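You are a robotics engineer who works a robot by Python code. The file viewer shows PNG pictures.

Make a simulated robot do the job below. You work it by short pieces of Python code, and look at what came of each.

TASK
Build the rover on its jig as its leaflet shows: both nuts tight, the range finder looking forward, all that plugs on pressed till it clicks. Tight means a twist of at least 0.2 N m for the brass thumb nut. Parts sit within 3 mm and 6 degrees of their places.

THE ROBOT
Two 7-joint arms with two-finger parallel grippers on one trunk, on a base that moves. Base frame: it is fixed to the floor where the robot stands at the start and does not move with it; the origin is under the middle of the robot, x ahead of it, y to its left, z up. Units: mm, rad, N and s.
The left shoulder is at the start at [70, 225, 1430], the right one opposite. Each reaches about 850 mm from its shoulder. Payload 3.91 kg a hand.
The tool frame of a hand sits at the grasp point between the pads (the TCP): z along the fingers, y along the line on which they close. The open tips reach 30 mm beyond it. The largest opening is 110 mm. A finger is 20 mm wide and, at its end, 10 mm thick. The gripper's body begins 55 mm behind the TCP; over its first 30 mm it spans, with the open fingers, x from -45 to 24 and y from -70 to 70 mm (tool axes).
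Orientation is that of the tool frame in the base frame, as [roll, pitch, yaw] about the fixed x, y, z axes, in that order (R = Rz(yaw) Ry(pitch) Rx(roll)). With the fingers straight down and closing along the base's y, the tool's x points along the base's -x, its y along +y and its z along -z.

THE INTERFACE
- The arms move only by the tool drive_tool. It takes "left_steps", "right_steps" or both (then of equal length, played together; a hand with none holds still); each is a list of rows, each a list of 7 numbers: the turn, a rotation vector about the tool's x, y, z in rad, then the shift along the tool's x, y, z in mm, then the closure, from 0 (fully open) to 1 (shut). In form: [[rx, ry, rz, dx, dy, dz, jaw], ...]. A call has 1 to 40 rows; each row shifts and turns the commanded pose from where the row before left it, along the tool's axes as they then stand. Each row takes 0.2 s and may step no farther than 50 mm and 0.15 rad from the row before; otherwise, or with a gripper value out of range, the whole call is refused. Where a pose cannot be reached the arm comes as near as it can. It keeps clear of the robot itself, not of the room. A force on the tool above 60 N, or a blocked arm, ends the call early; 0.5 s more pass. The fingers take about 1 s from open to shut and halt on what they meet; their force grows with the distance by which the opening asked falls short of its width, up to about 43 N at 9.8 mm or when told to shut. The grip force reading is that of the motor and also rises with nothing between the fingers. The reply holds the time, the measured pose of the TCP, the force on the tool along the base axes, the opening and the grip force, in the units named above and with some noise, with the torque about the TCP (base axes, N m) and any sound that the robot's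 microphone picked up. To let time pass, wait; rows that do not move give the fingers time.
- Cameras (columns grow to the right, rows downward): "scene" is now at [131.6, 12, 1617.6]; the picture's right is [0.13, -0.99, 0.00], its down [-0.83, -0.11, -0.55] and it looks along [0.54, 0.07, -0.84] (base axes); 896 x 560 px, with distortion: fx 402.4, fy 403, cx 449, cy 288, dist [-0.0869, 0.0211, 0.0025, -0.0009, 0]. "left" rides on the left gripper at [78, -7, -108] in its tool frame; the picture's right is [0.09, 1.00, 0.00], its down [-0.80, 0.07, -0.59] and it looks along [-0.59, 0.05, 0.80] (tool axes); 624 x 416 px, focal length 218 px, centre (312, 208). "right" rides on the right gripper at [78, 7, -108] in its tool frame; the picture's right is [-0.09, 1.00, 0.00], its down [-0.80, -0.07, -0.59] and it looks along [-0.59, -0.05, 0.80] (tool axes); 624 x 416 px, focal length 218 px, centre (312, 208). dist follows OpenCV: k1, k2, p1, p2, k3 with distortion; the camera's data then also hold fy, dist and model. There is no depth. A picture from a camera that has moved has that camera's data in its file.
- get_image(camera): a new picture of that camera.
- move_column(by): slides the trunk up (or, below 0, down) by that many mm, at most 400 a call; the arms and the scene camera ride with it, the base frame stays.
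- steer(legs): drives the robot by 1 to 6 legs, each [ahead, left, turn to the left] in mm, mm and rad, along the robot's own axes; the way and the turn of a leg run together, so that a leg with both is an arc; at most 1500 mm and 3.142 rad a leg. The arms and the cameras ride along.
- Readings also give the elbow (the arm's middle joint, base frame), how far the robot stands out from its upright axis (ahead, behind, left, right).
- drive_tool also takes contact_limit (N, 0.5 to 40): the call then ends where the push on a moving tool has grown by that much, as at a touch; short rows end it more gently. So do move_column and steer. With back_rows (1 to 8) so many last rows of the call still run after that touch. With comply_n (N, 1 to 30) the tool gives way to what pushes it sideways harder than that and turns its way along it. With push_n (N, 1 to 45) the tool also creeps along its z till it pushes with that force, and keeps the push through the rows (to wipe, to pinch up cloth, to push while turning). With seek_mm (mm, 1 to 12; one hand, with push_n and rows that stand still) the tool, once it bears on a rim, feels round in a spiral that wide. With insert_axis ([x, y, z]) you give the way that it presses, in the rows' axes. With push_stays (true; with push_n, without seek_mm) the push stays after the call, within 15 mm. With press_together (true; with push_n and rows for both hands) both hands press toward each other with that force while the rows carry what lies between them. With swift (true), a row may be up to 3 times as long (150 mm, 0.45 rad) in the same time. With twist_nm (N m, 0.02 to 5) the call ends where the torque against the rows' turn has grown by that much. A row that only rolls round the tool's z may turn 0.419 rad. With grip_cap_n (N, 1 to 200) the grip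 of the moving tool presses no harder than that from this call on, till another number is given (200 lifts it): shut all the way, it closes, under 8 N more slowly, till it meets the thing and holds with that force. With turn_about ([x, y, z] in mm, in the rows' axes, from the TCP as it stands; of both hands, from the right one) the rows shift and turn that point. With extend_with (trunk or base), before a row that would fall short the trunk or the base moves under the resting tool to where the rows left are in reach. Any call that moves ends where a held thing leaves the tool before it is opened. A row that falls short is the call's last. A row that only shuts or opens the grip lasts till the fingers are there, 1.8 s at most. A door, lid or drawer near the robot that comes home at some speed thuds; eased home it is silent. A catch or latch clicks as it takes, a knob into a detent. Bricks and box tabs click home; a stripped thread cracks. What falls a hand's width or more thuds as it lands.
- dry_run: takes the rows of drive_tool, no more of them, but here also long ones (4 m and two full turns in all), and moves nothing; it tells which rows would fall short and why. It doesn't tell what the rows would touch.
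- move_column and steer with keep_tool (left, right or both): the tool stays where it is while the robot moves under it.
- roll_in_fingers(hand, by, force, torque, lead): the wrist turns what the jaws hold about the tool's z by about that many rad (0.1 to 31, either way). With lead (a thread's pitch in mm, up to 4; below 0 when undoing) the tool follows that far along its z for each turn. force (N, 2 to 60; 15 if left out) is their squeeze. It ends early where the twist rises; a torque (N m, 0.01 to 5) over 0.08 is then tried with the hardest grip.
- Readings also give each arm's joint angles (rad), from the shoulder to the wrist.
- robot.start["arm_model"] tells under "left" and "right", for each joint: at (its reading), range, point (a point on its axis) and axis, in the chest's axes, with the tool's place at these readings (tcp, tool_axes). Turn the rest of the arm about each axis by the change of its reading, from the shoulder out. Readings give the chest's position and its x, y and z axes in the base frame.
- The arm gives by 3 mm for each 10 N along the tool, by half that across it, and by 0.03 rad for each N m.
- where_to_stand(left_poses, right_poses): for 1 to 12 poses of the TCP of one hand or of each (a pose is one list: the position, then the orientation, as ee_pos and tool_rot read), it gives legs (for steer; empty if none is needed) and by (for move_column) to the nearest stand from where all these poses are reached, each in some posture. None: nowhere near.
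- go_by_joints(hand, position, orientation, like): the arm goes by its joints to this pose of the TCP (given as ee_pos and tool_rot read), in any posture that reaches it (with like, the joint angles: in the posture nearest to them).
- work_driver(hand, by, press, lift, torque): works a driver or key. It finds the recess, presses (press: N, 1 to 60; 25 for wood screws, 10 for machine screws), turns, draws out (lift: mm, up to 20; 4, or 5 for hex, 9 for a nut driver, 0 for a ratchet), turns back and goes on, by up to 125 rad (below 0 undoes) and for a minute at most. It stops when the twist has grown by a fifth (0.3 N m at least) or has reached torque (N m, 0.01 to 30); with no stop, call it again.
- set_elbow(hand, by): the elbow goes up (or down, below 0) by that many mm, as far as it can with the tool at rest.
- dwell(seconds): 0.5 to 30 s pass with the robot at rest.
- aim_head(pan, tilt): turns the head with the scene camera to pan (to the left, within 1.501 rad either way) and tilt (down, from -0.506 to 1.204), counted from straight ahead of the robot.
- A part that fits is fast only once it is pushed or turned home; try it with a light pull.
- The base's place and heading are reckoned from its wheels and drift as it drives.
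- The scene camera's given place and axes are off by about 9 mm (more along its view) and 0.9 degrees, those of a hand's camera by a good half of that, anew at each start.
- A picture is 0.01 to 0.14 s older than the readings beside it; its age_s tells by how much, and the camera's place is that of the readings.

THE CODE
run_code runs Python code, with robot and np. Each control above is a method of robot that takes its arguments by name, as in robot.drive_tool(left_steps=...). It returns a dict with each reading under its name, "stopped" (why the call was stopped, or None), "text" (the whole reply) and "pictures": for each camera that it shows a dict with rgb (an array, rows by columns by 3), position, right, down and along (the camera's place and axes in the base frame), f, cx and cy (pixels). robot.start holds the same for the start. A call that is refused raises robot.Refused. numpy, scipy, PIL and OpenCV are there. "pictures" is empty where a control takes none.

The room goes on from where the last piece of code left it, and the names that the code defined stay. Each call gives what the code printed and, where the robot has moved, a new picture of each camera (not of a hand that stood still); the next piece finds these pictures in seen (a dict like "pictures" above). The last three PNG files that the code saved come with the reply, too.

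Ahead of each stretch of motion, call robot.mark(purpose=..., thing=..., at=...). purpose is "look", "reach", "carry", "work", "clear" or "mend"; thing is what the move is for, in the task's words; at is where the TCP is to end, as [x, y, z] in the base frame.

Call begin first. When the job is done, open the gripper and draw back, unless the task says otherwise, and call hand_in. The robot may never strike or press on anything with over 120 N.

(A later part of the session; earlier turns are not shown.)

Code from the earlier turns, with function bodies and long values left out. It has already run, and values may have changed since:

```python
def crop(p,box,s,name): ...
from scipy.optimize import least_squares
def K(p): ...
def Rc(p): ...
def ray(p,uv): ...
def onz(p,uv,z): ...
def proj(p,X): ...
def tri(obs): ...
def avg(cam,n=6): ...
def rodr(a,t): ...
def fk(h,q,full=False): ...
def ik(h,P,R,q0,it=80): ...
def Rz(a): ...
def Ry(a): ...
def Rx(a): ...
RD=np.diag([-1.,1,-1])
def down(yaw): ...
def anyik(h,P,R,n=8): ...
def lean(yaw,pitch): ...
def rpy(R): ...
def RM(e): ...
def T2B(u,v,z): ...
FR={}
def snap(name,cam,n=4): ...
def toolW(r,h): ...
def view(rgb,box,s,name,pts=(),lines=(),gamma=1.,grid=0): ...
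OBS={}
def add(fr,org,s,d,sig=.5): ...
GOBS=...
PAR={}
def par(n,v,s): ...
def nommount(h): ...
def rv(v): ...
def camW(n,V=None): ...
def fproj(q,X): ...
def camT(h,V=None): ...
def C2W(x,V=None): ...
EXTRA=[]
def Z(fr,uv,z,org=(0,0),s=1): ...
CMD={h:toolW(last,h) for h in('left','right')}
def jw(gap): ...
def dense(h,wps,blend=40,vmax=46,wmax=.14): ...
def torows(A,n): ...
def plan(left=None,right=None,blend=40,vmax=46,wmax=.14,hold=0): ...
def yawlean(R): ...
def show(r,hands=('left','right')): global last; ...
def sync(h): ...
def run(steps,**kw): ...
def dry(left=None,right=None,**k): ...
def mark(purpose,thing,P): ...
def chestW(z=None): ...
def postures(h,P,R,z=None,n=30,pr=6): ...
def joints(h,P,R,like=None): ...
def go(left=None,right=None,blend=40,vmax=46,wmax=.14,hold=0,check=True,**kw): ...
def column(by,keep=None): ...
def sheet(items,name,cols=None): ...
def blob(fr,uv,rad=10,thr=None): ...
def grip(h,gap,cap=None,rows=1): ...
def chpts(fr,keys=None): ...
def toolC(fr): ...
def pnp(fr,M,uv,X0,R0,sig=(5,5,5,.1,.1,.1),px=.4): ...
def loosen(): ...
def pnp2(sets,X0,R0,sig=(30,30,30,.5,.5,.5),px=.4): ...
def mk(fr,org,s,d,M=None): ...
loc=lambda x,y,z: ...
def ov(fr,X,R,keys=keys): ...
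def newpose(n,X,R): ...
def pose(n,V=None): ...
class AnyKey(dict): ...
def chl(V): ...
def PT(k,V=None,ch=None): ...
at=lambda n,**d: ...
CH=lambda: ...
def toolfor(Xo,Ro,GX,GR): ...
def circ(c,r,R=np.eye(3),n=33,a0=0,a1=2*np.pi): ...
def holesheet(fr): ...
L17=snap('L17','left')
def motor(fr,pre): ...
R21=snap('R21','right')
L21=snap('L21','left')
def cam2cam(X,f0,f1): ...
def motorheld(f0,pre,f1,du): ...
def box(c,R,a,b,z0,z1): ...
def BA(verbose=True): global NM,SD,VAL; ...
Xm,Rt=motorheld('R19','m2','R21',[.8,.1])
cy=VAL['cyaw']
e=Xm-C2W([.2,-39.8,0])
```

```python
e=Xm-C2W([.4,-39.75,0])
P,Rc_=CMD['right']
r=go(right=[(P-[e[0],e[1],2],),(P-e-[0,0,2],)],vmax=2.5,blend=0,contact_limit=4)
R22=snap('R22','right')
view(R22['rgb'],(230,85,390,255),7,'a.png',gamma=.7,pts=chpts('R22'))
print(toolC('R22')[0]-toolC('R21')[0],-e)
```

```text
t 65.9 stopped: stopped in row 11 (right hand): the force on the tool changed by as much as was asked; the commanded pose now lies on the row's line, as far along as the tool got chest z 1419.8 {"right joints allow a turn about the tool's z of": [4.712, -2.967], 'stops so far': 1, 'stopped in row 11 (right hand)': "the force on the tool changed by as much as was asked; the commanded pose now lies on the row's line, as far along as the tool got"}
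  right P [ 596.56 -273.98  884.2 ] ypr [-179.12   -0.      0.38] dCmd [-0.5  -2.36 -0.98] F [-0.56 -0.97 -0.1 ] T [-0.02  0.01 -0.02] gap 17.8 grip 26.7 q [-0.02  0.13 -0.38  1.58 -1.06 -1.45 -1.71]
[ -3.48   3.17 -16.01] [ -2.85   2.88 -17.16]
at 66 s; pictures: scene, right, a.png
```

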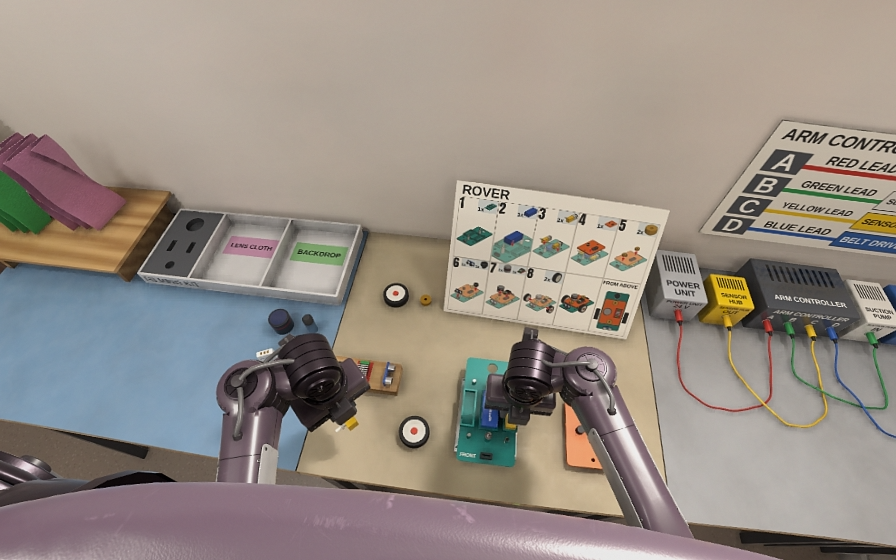

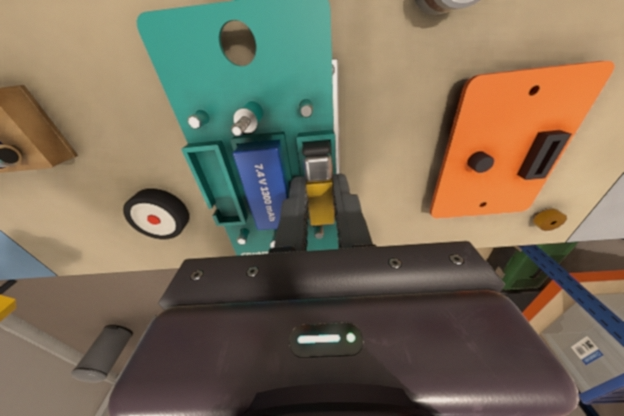

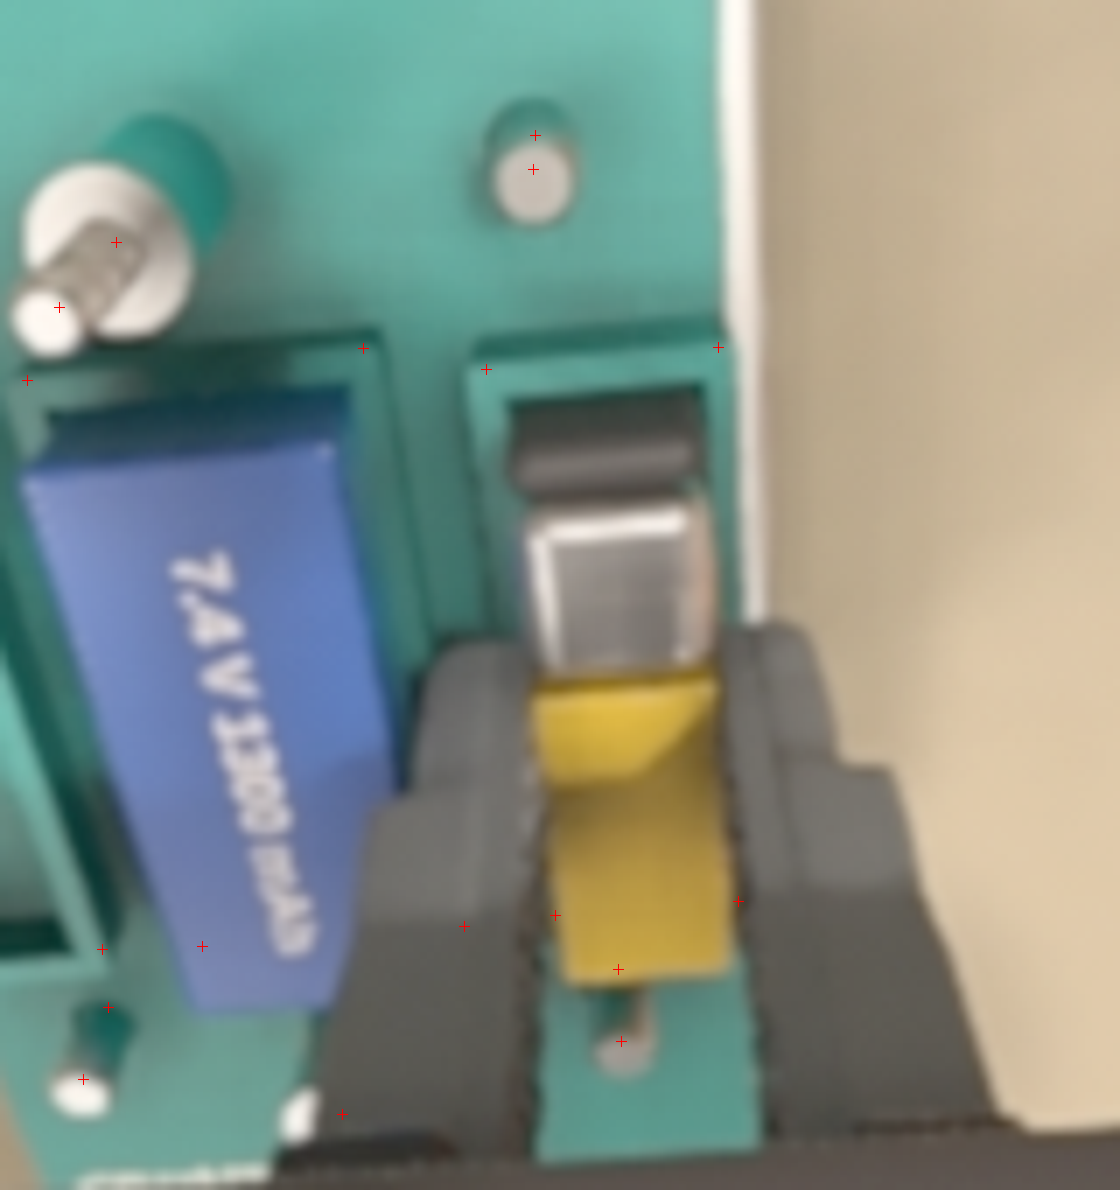

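```python
add('R22',(230,85),7,dict(pRR=(533,182),shR=(109,251),tipR=(48,321),pFL=(80,1093),pFR=(623,1056),rRi=(488,384),rRo=(718,363)),.4)
P,Rc_=CMD['right']
mark('clear','motor',P+[0,0,45])
grip('right',22.5)
r=go(right=[(P+[0,0,45],)],vmax=16)
R23=snap('R23','right')
view(R23['rgb'],(200,70,400,240),6,'a.png',gamma=.7,pts=chpts('R23',['pRR','pRL','pFL','pFR','shR','tipR','rRi','rRo']))
view(L17['rgb'],(0,20,200,195),6,'b.png',gamma=.7,pts=chpts('L17',['dkF','dkR','dkPeg']))
```

```text
t 67.3 stopped: None chest z 1419.8 {'left_mean force': [-0.12, -0.01, 0.06], 'right_mean force': [0.18, -0.67, 0.28], "right joints allow a turn about the tool's z of": [4.712, -2.967], 'stops so far': 1}
  right P [ 596.37 -273.91  884.1 ] ypr [-179.06   -0.      0.38] dCmd [-0.19  0.07 -0.1 ] F [-0.35 -0.09 -0.2 ] T [ 0.   -0.02  0.04] gap 23.0 grip 0.1 q [-0.02  0.13 -0.37  1.57 -1.06 -1.45 -1.71]
t 68.3 stopped: None chest z 1420.2 {"right joints allow a turn about the tool's z of": [6.283, -1.396], 'stops so far': 1}
  right P [ 597.73 -274.29  928.9 ] ypr [-179.06    0.06    0.26] dCmd [ 1.16 -0.31 -0.3 ] F [0.35 0.09 0.5 ] T [ 0.02 -0.01 -0.01] gap 23.0 grip 0.2 q [-0.1  -0.08 -0.15  1.7  -1.2  -1.68 -1.8 ]
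at 68 s; pictures: scene, right, a.png, b.png
```

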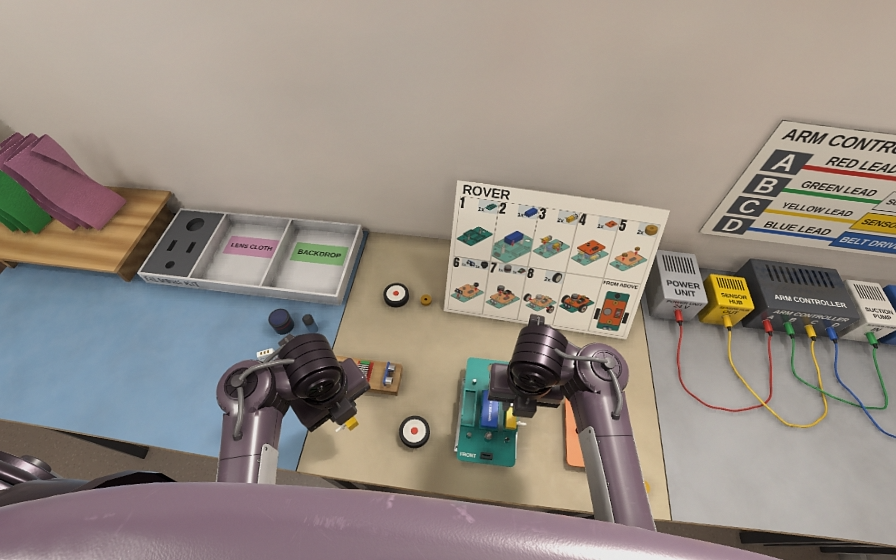

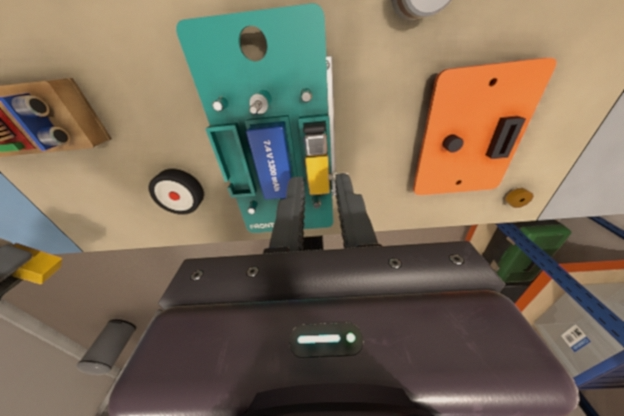

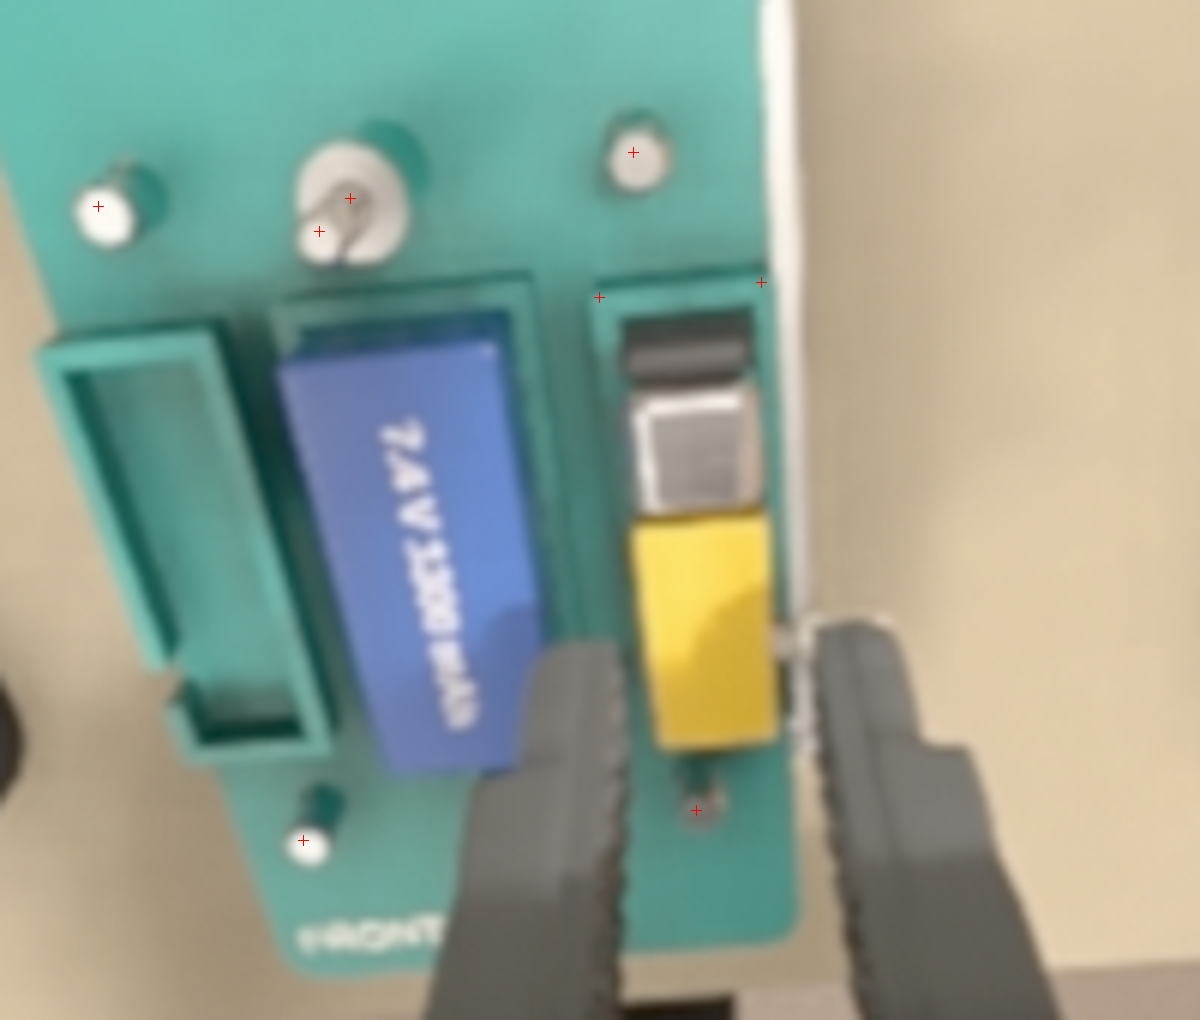

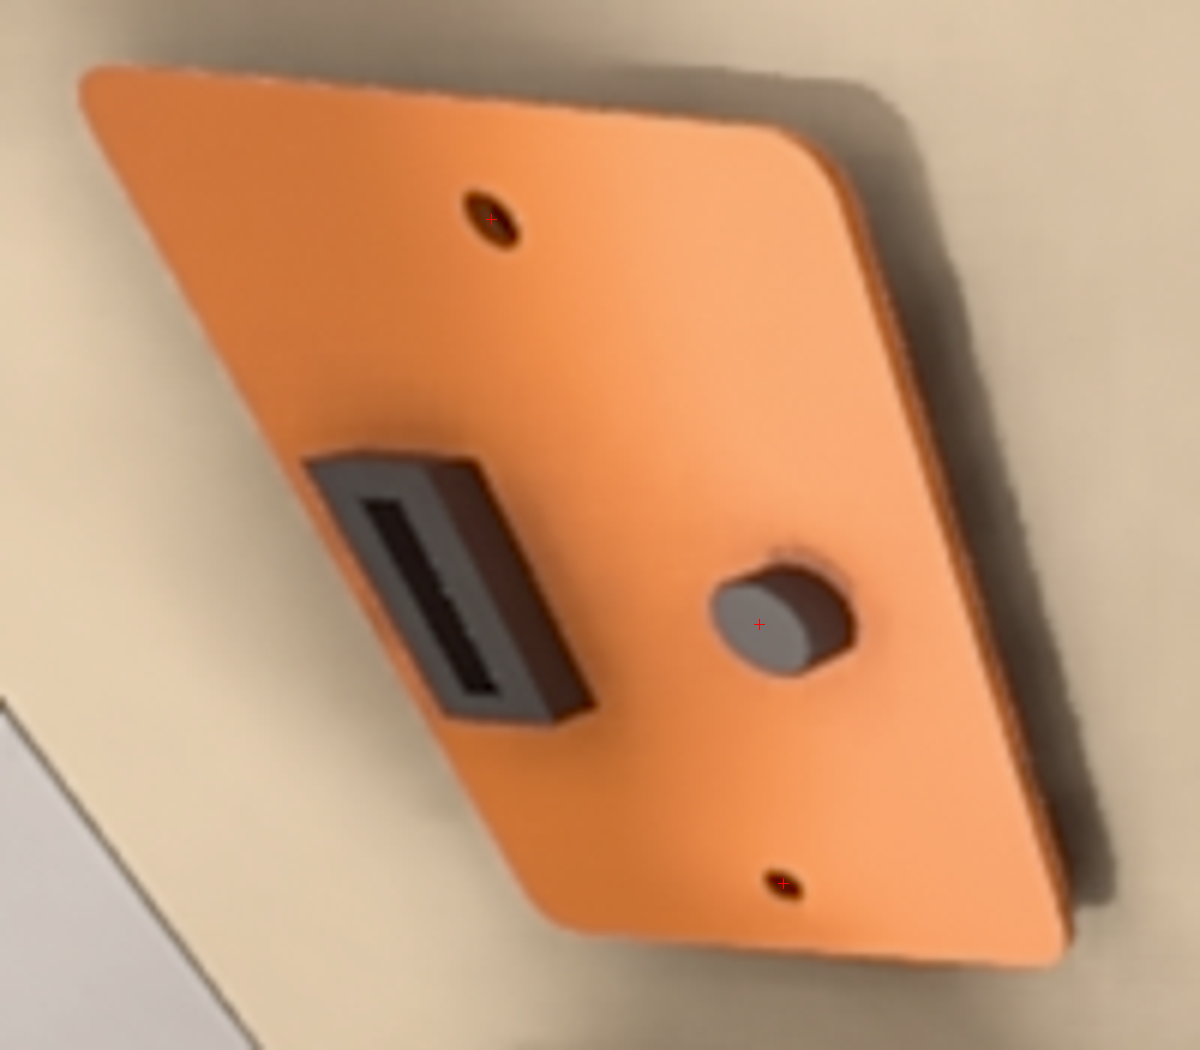

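```python
add('R23',(200,70),6,dict(pRR=(637,160),pRL=(106,216),shR=(353,203),tipR=(321,240),pFL=(308,846),rRi=(606,306),rRo=(764,291),lRo=(53,362),lRi=(197,348),lFi=(317,746),lFo=(192,755)),.4)
add('L17',(0,20),6,dict(sFR=(302,462),sFL=(427,464),sRL=(551,724),sRR=(441,716),tFR=(361,499),tFL=(399,502),tRL=(499,695),tRR=(465,693),dkPeg=(759,630)))
add('R21',(400,50),6,dict(sRR=(873,489),sRL=(743,495),sFL=(632,741),sFR=(743,734),tRR=(814,524),tRL=(773,530),tFL=(684,714),tFR=(719,711)))
BA(False)
dF,dR=PT('dkF'),PT('dkR');DC=(dF+dR)/2;dy=np.arctan2(*(dR-dF)[1::-1]);print(DC,np.degrees(dy),np.linalg.norm(dR-dF))
DK={k:(PT(k)-DC)@Rz(dy) for k in 'dkF dkR dkPeg sFR sFL sRL sRR tFR tFL tRL tRR'.split()};print(DK)
print([(Z('L17',uv,DC[2],(0,20),6)-DC)@Rz(dy) for uv in[(400,92),(200,325),(940,520),(800,950)]])
cy=VAL['cyaw'];GD=DC+Rz(dy)@[0,-.5,31.5];TL=C2W([-2.8,39.75,41])
CMD['left']=toolC('L21');CMD['right']=toolC('R23')
mark('carry','motors',TL)
r=go(left=[(TL+[0,0,48],down(-np.pi+cy+.02)),(TL+[0,0,19],down(-np.pi+cy))],right=[(GD+[0,40,75],down(np.pi+dy),76),(GD+[0,0,25],None,76)],blend=24,vmax=36)
L24=snap('L24','left');R24=snap('R24','right')
view(L24['rgb'],(260,20,500,260),5,'a.png',gamma=.75,pts=chpts('L24'))
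view(R24['rgb'],(210,60,430,260),5.5,'b.png',gamma=.9,pts=chpts('R24',list(DK)))
```

```text
rms px 0.3 []
[ 592.3  -437.71  818.01] 1.1537575603218553 103.89729464350634
{'dkF': array([-51.95,   0.  ,  -0.08]), 'dkR': array([51.95,  0.  ,  0.08]), 'dkPeg': array([-0.15, 23.38, 10.75]), 'sFR': array([-19.23, -35.16,  10.4 ]), 'sFL': array([-19.74, -19.35,   8.24]), 'sRL': array([ 19.67, -19.23,   8.65]), 'sRR': array([ 19.33, -35.92,   9.93]), 'tFR': array([-14.58, -29.42,  10.4 ]), 'tFL': array([-14.55, -24.08,  10.33]), 'tRL': array([ 14.76, -24.1 ,  10.33]), 'tRR': array([ 15.  , -29.82,  10.08])}
[array([-65.93,  -4.69,   0.  ]), array([-34.87, -49.73,   0.  ]), array([-16.1 ,  50.67,   0.  ]), array([66.36, -2.43,  0.  ])]
t 71.5 stopped: None chest z 1419.6 {"left joints allow a turn about the tool's z of": [1.92, -4.887], "right joints allow a turn about the tool's z of": [4.363, -1.745], 'stops so far': 1}
  left P [ 596.59 -195.66  904.4 ] ypr [-179.06   -0.11   -0.26] dCmd [ 0.31 -0.86  1.6 ] F [ 0.09 -0.35 -1.6 ] T [-0.02 -0.02  0.  ] gap 17.8 grip 26.6 q [ 0.1  -0.01 -0.53  1.46 -1.13 -1.52 -1.48]
  right P [ 594.57 -435.98  875.1 ] ypr [-179.06   -0.06    0.03] dCmd [2.26 2.23 0.59] F [-0.3   0.64  0.  ] T [0. 0. 0.] gap 76.8 grip 0.0 q [-0.19  0.17  0.11  1.66 -1.11 -1.37 -2.12]
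at 71 s; pictures: scene, right, left, a.png, b.png
```

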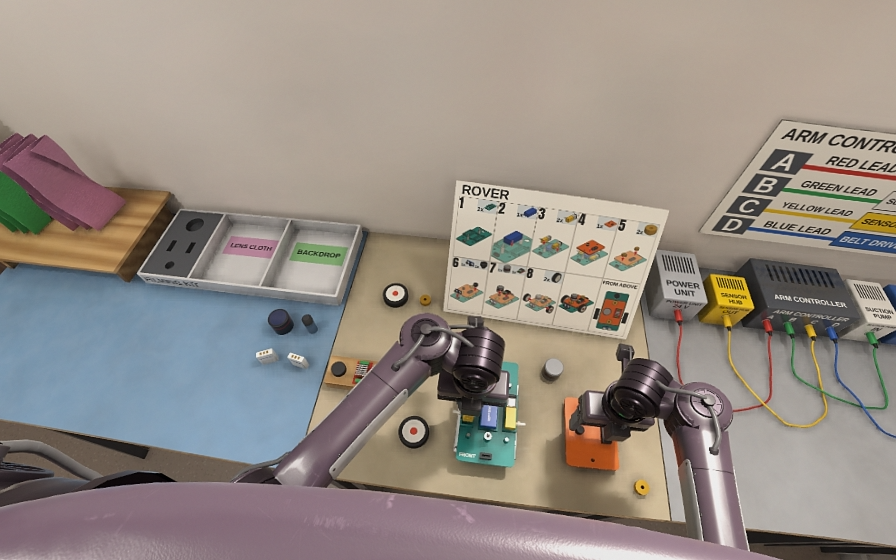

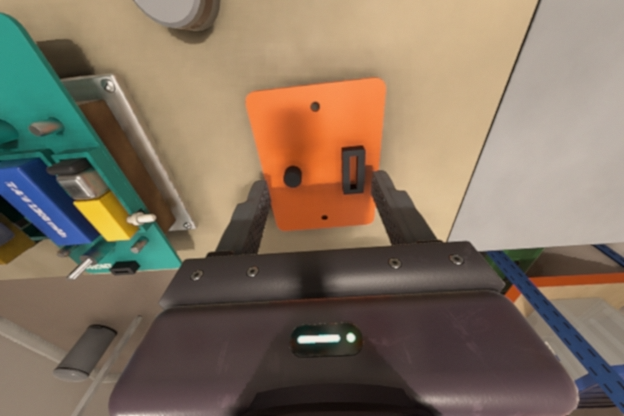

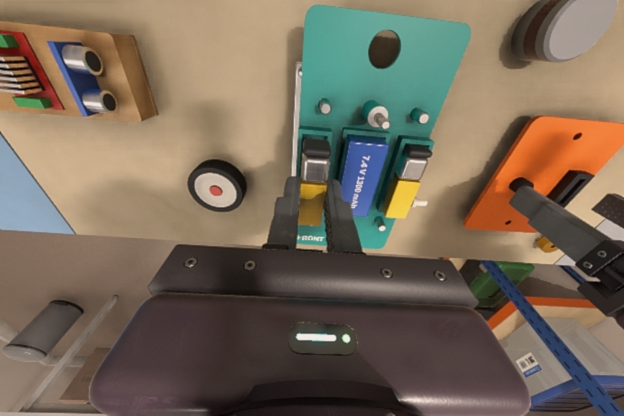

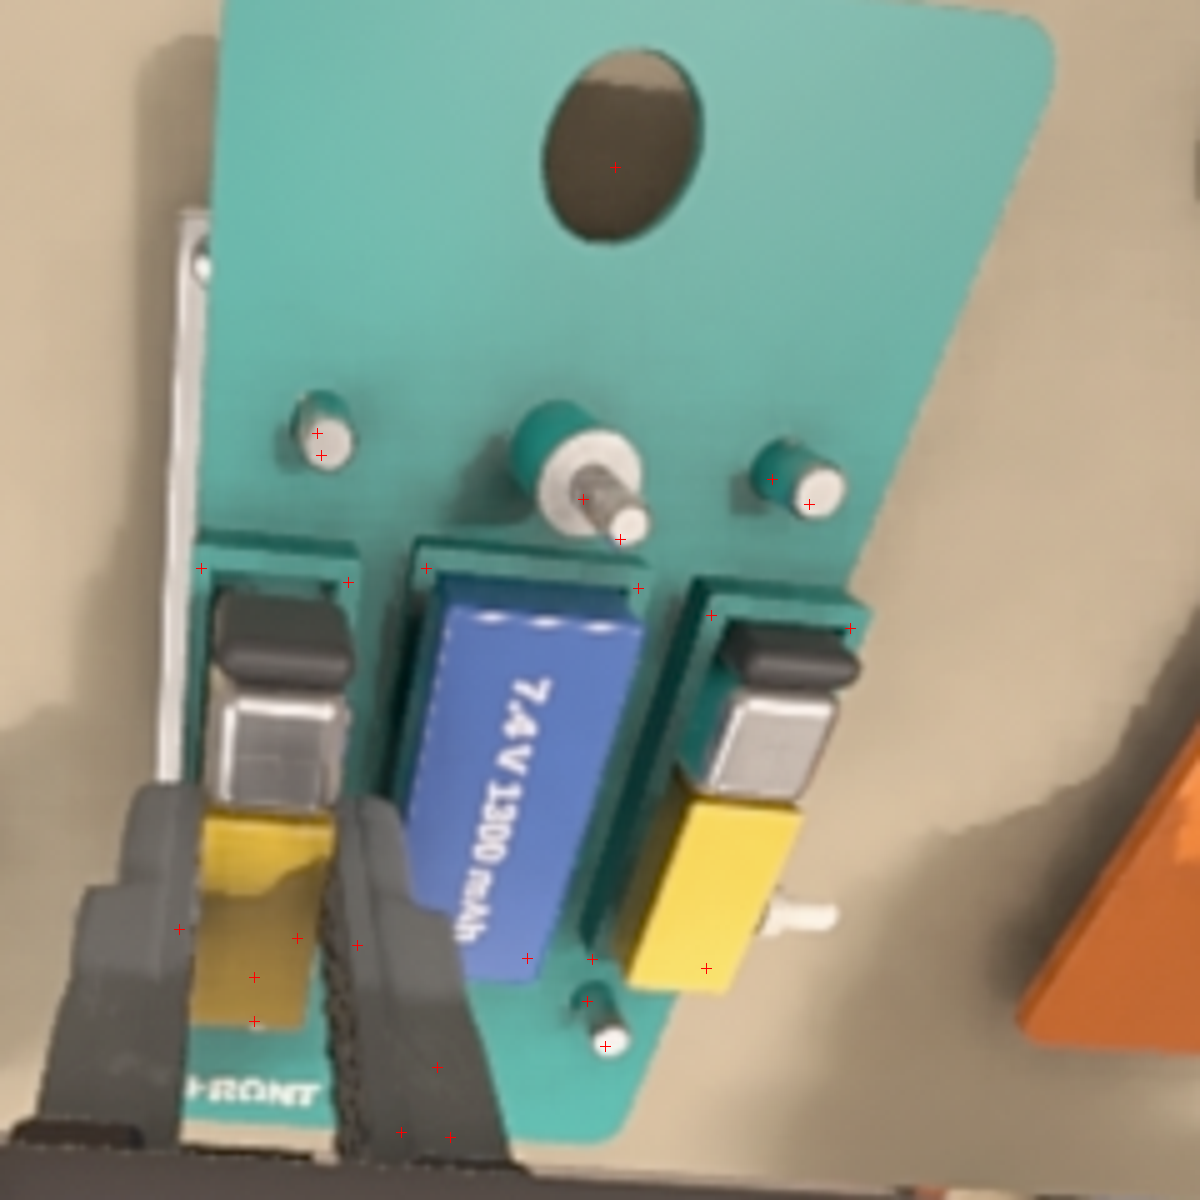

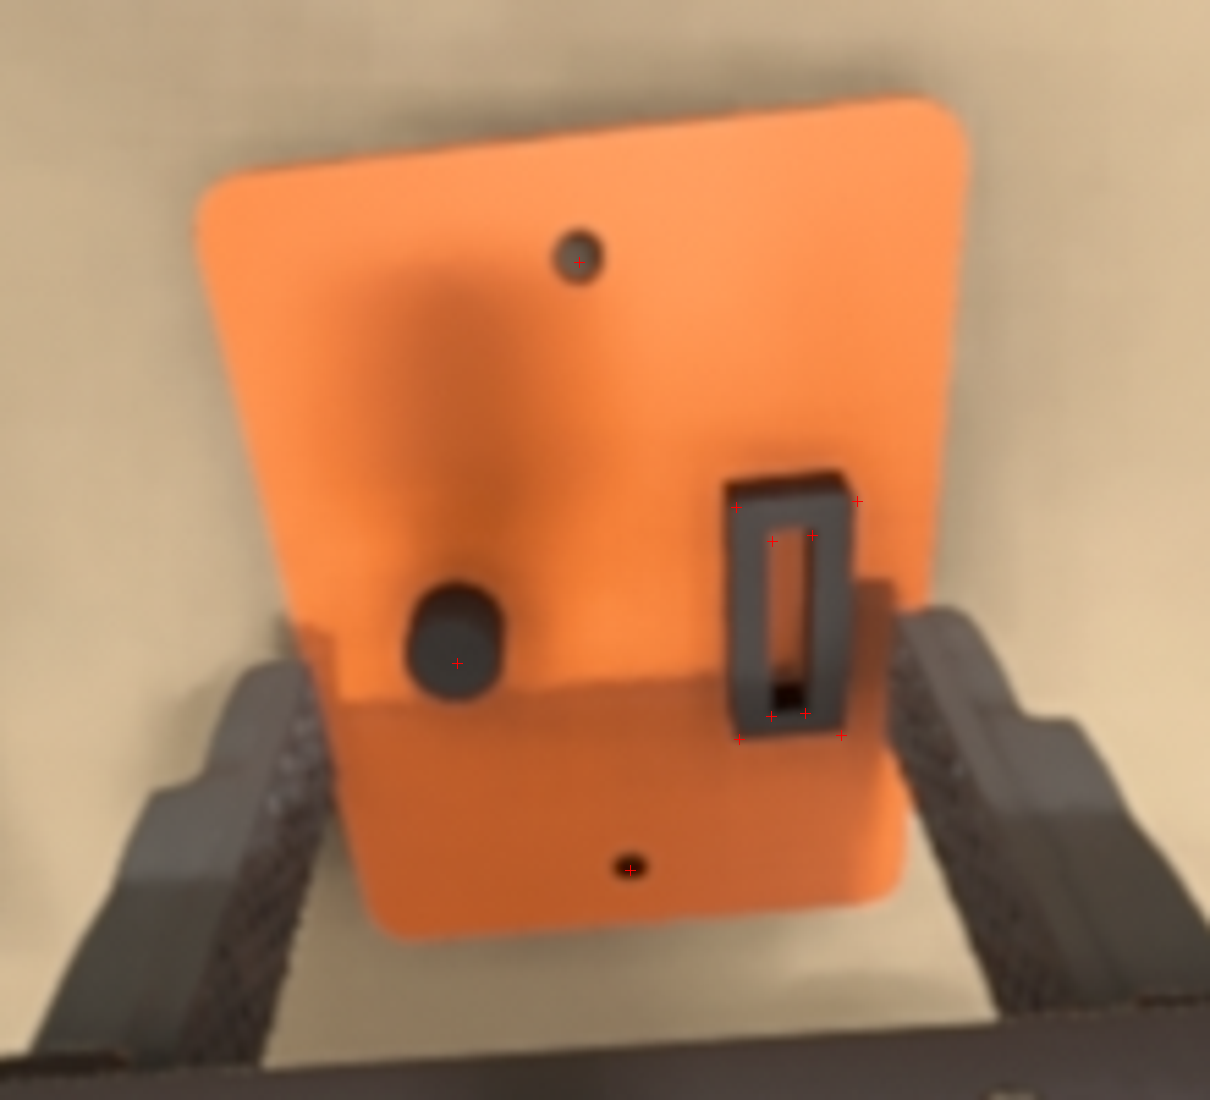

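```python
add('L24',(260,20),5,dict(hole=(623,149),pRL=(327,443),pRR=(819,492),shR=(590,484),tipR=(627,524),pFR=(610,1040),lRo=(203,557),lRi=(346,570),rRi=(714,606),rRo=(856,618),Ma=(696,797),Mb=(803,807),Mc=(722,992),Md=(627,987),Mtip=(836,916)),.4)
add('L24',(0,0),1,dict(wheel1=blob('L24',(216,191),12)+[-.1,.3],dkR=blob('L24',(578,136),8)))
add('R24',(210,60),5.5,dict(dkR=(579,257),dkF=(630,866),dkPeg=(454,657),sRL=(727,502),sRR=(853,490),sFR=(845,734),sFL=(735,741),tRL=(768,530),tRR=(815,526),tFL=(771,713),tFR=(810,711)),.4)
add('R23',(200,70),6,dict(Ma=(631,525),Mb=(769,513),Mc=(779,742),Md=(661,750)),.4)
BA(False)
W2C=lambda X:(np.array(X)-C2W([0,0,0]))@Rz(VAL['cyaw'])
print([W2C(PT('M'+k)) for k in 'abcd'])
def motorheld(f0,pre,f1,du,z):
    c=cam2cam([onz(camW(f0),OBS[(f0,pre+k)][0]+du,z) for k in'abcd'],f0,f1);r=(c[0]+c[1])/2;f=(c[2]+c[3])/2
    Pt,Rt=toolC(f1);ax=-Rt[:,0];mid=(r+f)/2
    print('len',np.linalg.norm(f-r),'yaw',np.degrees(np.arctan2(*(f-r)[1::-1])),'tool',yawlean(Rt),'mid in tool',Rt.T@(mid-Pt),W2C(c))
    return mid+ax*(18.8-32)-[0,0,22],Rt
Xm,Rt=motorheld('L19','m1','L24',[.4,0],821.5);cy=VAL['cyaw'];e=Xm-C2W([.4,39.75,0]);print(e,np.degrees(cy))
view(R24['rgb'],(40,150,200,290),8,'a.png',gamma=.8)
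```

```text
rms px 0.32 [('L6', 'dkPeg', [1.2, 0.3]), ('R23', 'Mc', [1.3, -0.0])]
[array([  7.25, -30.65,  22.63]), array([  5.13, -50.06,  18.43]), array([-36.92, -51.35,  15.31]), array([-34.28, -31.28,  19.16])]
len 37.56965574964674 yaw -179.47358086912422 tool [-179.14   -0.08   -0.17] mid in tool [-7.79 -0.02 17.94] [[  7.63  48.35  42.84]
 [  8.04  29.75  42.75]
 [-29.65  29.92  42.82]
 [-29.81  48.37  42.91]]
[ 1.86 -0.59 20.85] 0.6756467683900833
at 71 s; pictures: a.png
```

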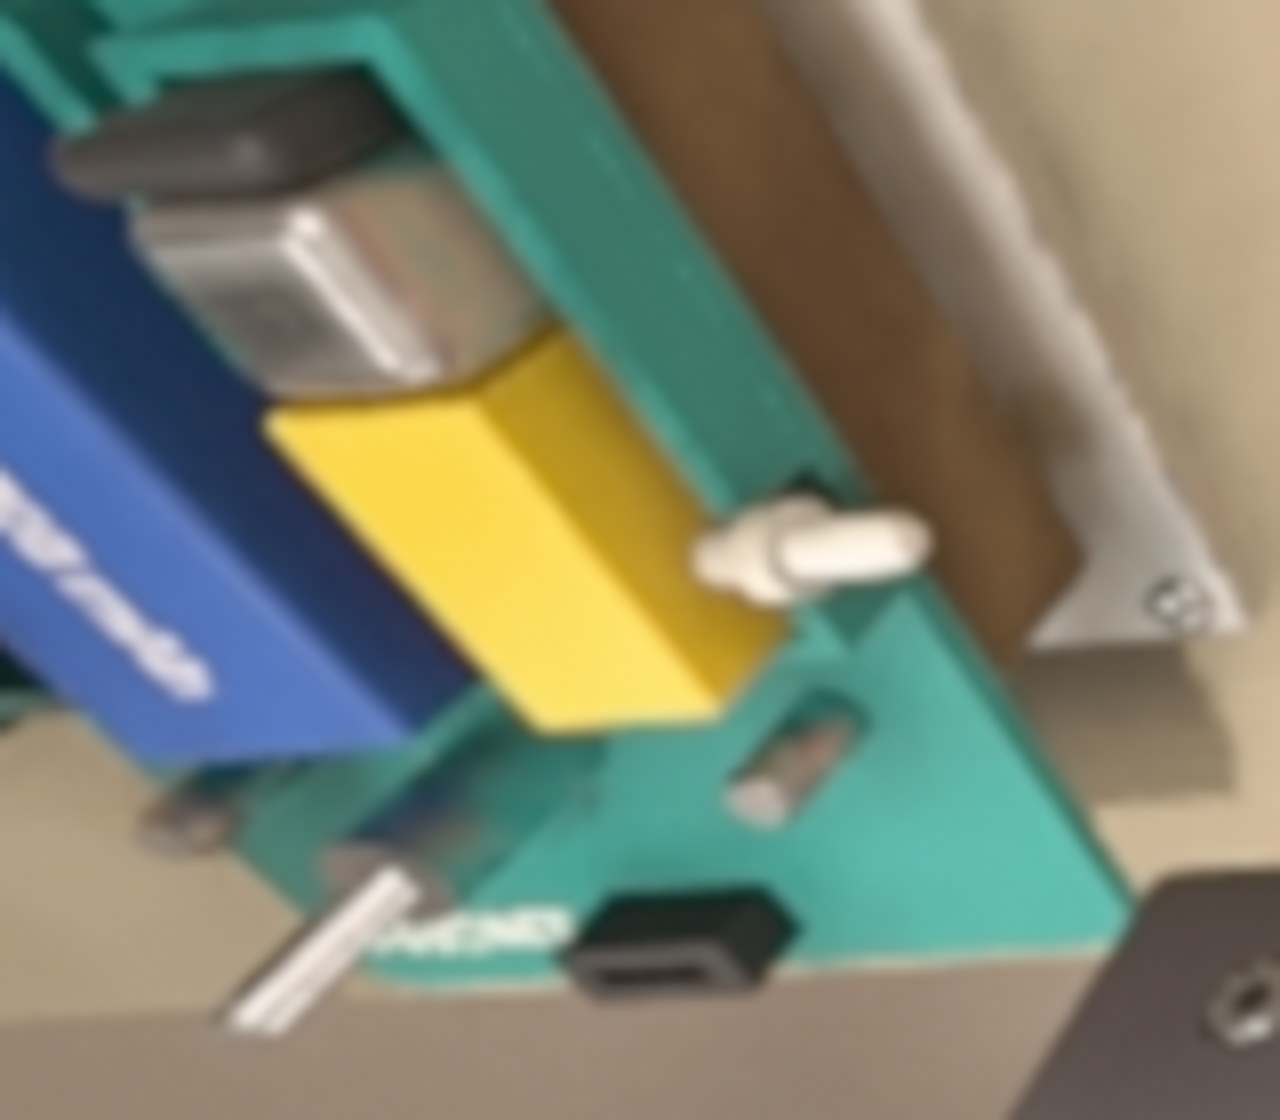

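```python
add('R24',(40,150),8,dict(Ma=(262,414),Mb=(474,396),Mc=(721,716),Md=(537,737),Mtip=(913,541),pFR=(757,800),sock=(654,973),rRo=(372,43)),.5)
BA(False);print([W2C(PT('M'+k)) for k in['a','b','c','d','tip']])
Xm,Rt=motorheld('L19','m1','L24',[.4,0],821.5);e=Xm-C2W([.4,39.75,0]);print(e);assert np.abs(e[:2]).max()<3
P,Rc_=CMD['left']
r=go(left=[(P-[e[0],e[1],3],),(P-e-[0,0,2],)],vmax=2.5,blend=0,contact_limit=4)
L25=snap('L25','left')
view(L25['rgb'],(270,85,440,255),7,'a.png',gamma=.7,pts=chpts('L25'))
print(toolC('L25')[0]-toolC('L24')[0],-e)
```

```text
rms px 0.41 [('L6', 'dkPeg', [1.2, 0.4]), ('R24', 'Mtip', [7.8, -0.0])]
[array([  6.42, -30.28,  21.19]), array([  6.04, -49.23,  20.52]), array([-32.33, -48.85,  21.44]), array([-31.92, -30.38,  22.49]), array([-22.84, -72.01,   7.74])]
len 37.55795129469177 yaw -179.43400119790715 tool [-179.11   -0.04   -0.17] mid in tool [-7.77 -0.02 17.93] [[  7.64  48.33  43.07]
 [  8.07  29.73  42.98]
 [-29.61  29.87  43.08]
 [-29.79  48.32  43.16]]
[ 1.89 -0.61 21.08]
t 74.2 stopped: stopped in row 11 (left hand): the force on the tool changed by as much as was asked; the commanded pose now lies on the row's line, as far along as the tool got chest z 1419.5 {"left joints allow a turn about the tool's z of": [3.142, -4.189], 'stops so far': 1, 'stopped in row 11 (left hand)': "the force on the tool changed by as much as was asked; the commanded pose now lies on the row's line, as far along as the tool got"}
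  left P [ 593.58 -194.57  884.6 ] ypr [-178.89   -0.06   -0.21] dCmd [-0.82 -0.39  4.88] F [ 0.29 -0.96 -0.2 ] T [ 0.01 -0.03  0.  ] gap 17.8 grip 27.3 q [ 0.14  0.06 -0.63  1.42 -1.06 -1.43 -1.46]
[ -0.67   1.85 -19.96] [ -1.89   0.61 -21.08]
at 74 s; pictures: scene, left, a.png
```

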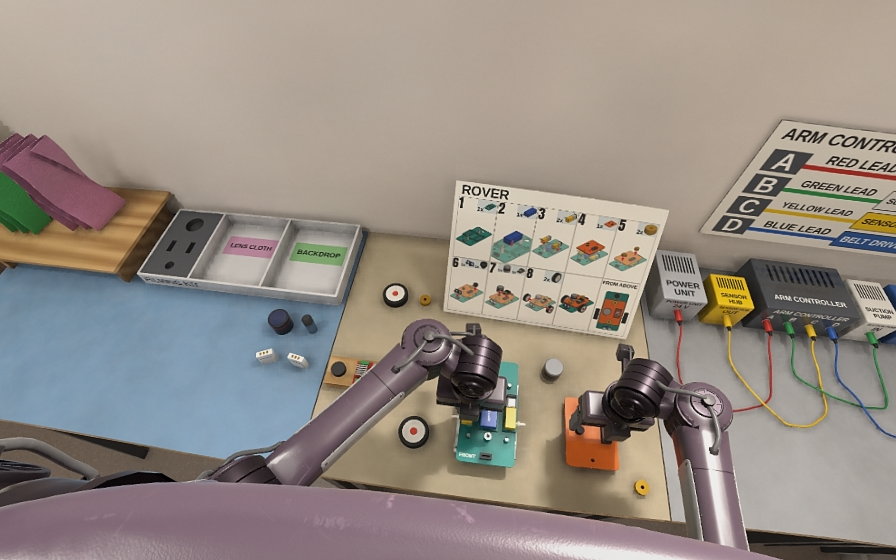

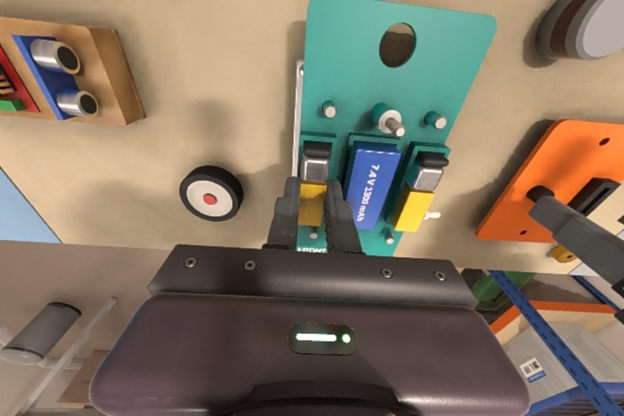

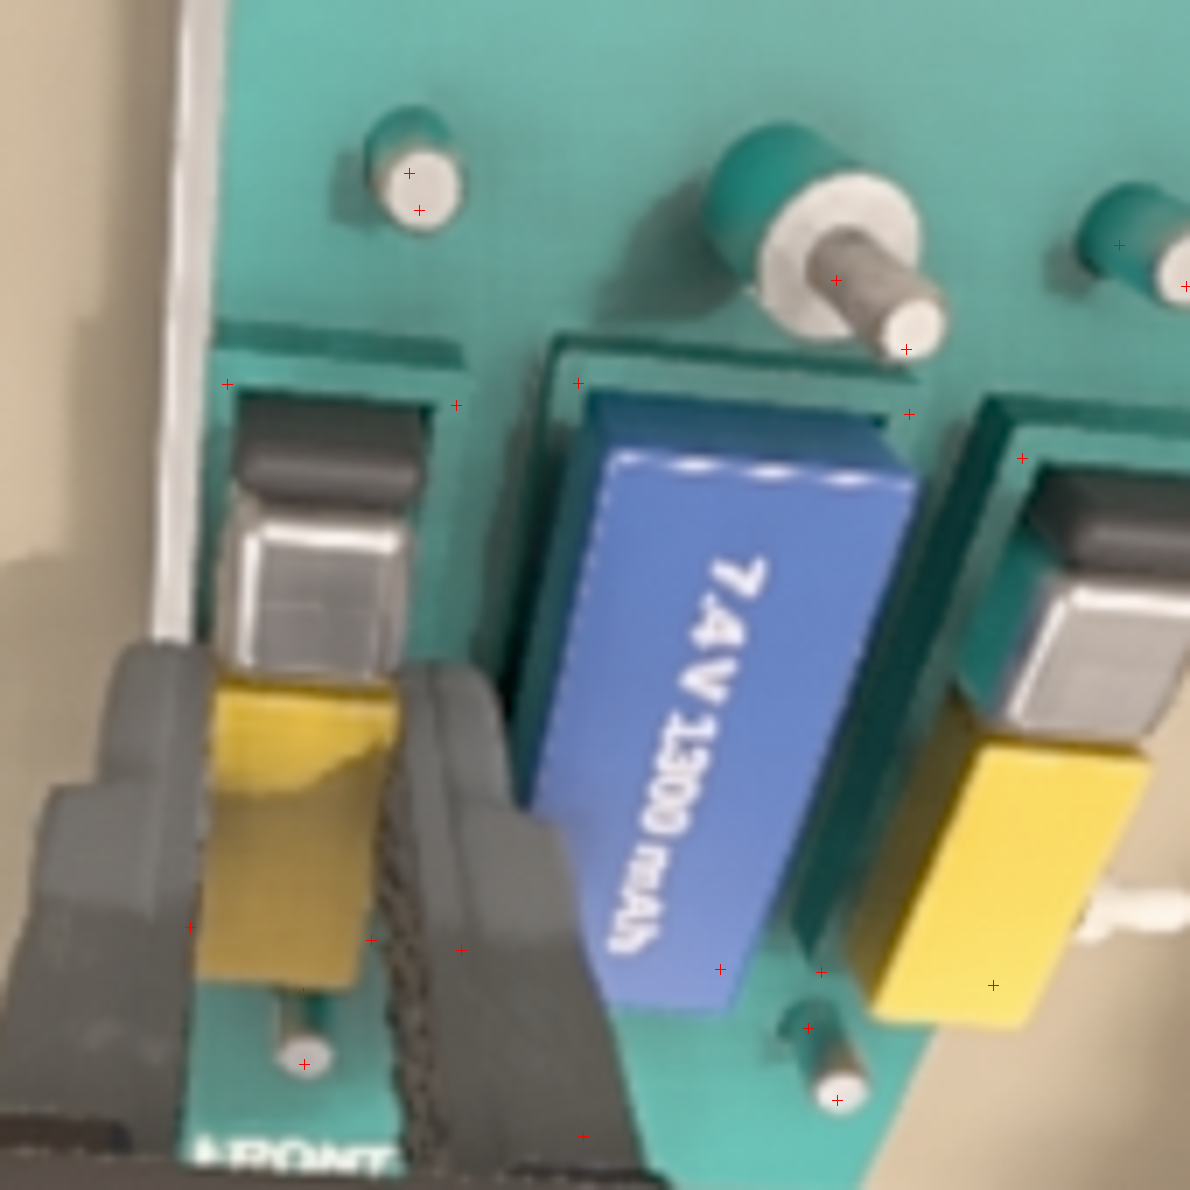

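```python
add('L25',(270,85),7,dict(pRL=(422,190),shR=(839,258),tipR=(913,327),pFL=(304,1056),pFR=(841,1093),lRo=(224,371),lRi=(452,387),rRi=(1030,444),Ma=(978,743),Mb=(1154,758),Mc=(1020,1029),Md=(870,1019)),.4)
del OBS[('L24','Mtip')]
BA(False)
dF,dR=PT('dkF'),PT('dkR');DC=(dF+dR)/2;dy=np.arctan2(*(dR-dF)[1::-1]);print(DC,np.degrees(dy),np.linalg.norm(dR-dF))
DK={k:(PT(k)-DC)@Rz(dy) for k in DK};print(DK)
GD=DC+Rz(dy)@[0,-2.2,31.8];CMD['right']=toolC('R24')
P,Rc_=CMD['left']
mark('clear','motor',P+[0,0,45])
grip('left',23)
mark('reach','deck',GD)
r=go(left=[(P+[0,0,45],)],right=[(GD+[0,0,13],down(np.pi+dy)),(GD,)],vmax=11,blend=4)
L26=snap('L26','left');R26=snap('R26','right')
view(L26['rgb'],(250,70,450,240),6,'a.png',gamma=.7,pts=chpts('L26',['pRR','pRL','pFL','pFR','shR','tipR','rRi','rRo']))
view(R26['rgb'],(210,70,430,260),5.5,'b.png',gamma=.9,pts=chpts('R26',list(DK)))
```

```text
rms px 0.31 [('L6', 'dkPeg', [1.2, 0.4])]
[ 592.33 -437.97  817.64] 1.1742952113460225 103.91355960211983
{'dkF': array([-51.96,   0.  ,  -0.12]), 'dkR': array([51.96,  0.  ,  0.12]), 'dkPeg': array([-0.02, 23.54, 10.72]), 'sFR': array([-19.37, -35.36,  10.44]), 'sFL': array([-19.8 , -18.51,   9.31]), 'sRL': array([ 19.95, -18.2 ,   9.55]), 'sRR': array([ 19.75, -35.63,   9.94]), 'tFR': array([-14.73, -29.78,  10.24]), 'tFL': array([-14.57, -23.97,  10.54]), 'tRL': array([ 15.18, -23.81,  10.34]), 'tRR': array([ 15.14, -30.26,   9.56])}
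t 75.6 stopped: None chest z 1419.6 {'left_mean force': [0.59, 0.4, 0.58], 'right_mean force': [0.08, -0.04, -0.1], "left joints allow a turn about the tool's z of": [3.142, -4.189], 'stops so far': 1}
  left P [ 593.66 -195.24  884.5 ] ypr [-179.06   -0.17    0.21] dCmd [ 0.08 -0.67 -0.1 ] F [ 0.99 -0.78  1.6 ] T [-0.02  0.01  0.01] gap 23.0 grip 0.1 q [ 0.14  0.07 -0.63  1.43 -1.06 -1.42 -1.46]
t 77.2 stopped: None chest z 1419.6 {"left joints allow a turn about the tool's z of": [0.524, -6.283], "right joints allow a turn about the tool's z of": [3.491, -1.745], 'stops so far': 1}
  left P [ 593.33 -194.38  929.8 ] ypr [-179.06   -0.06    0.21] dCmd [-0.25  0.2   0.2 ] F [0.61 0.52 0.5 ] T [ 0.    0.01 -0.02] gap 23.0 grip 0.1 q [ 0.02 -0.1  -0.4   1.54 -1.22 -1.66 -1.51]
  right P [ 593.87 -439.98  850.  ] ypr [-178.77   -0.      0.03] dCmd [1.49 0.19 0.56] F [ 0.12 -0.26 -0.9 ] T [-0.01  0.01  0.01] gap 76.8 grip 0.0 q [-0.18  0.27 -0.01  1.58 -0.99 -1.25 -2.14]
at 77 s; pictures: scene, right, left, a.png, b.png
```

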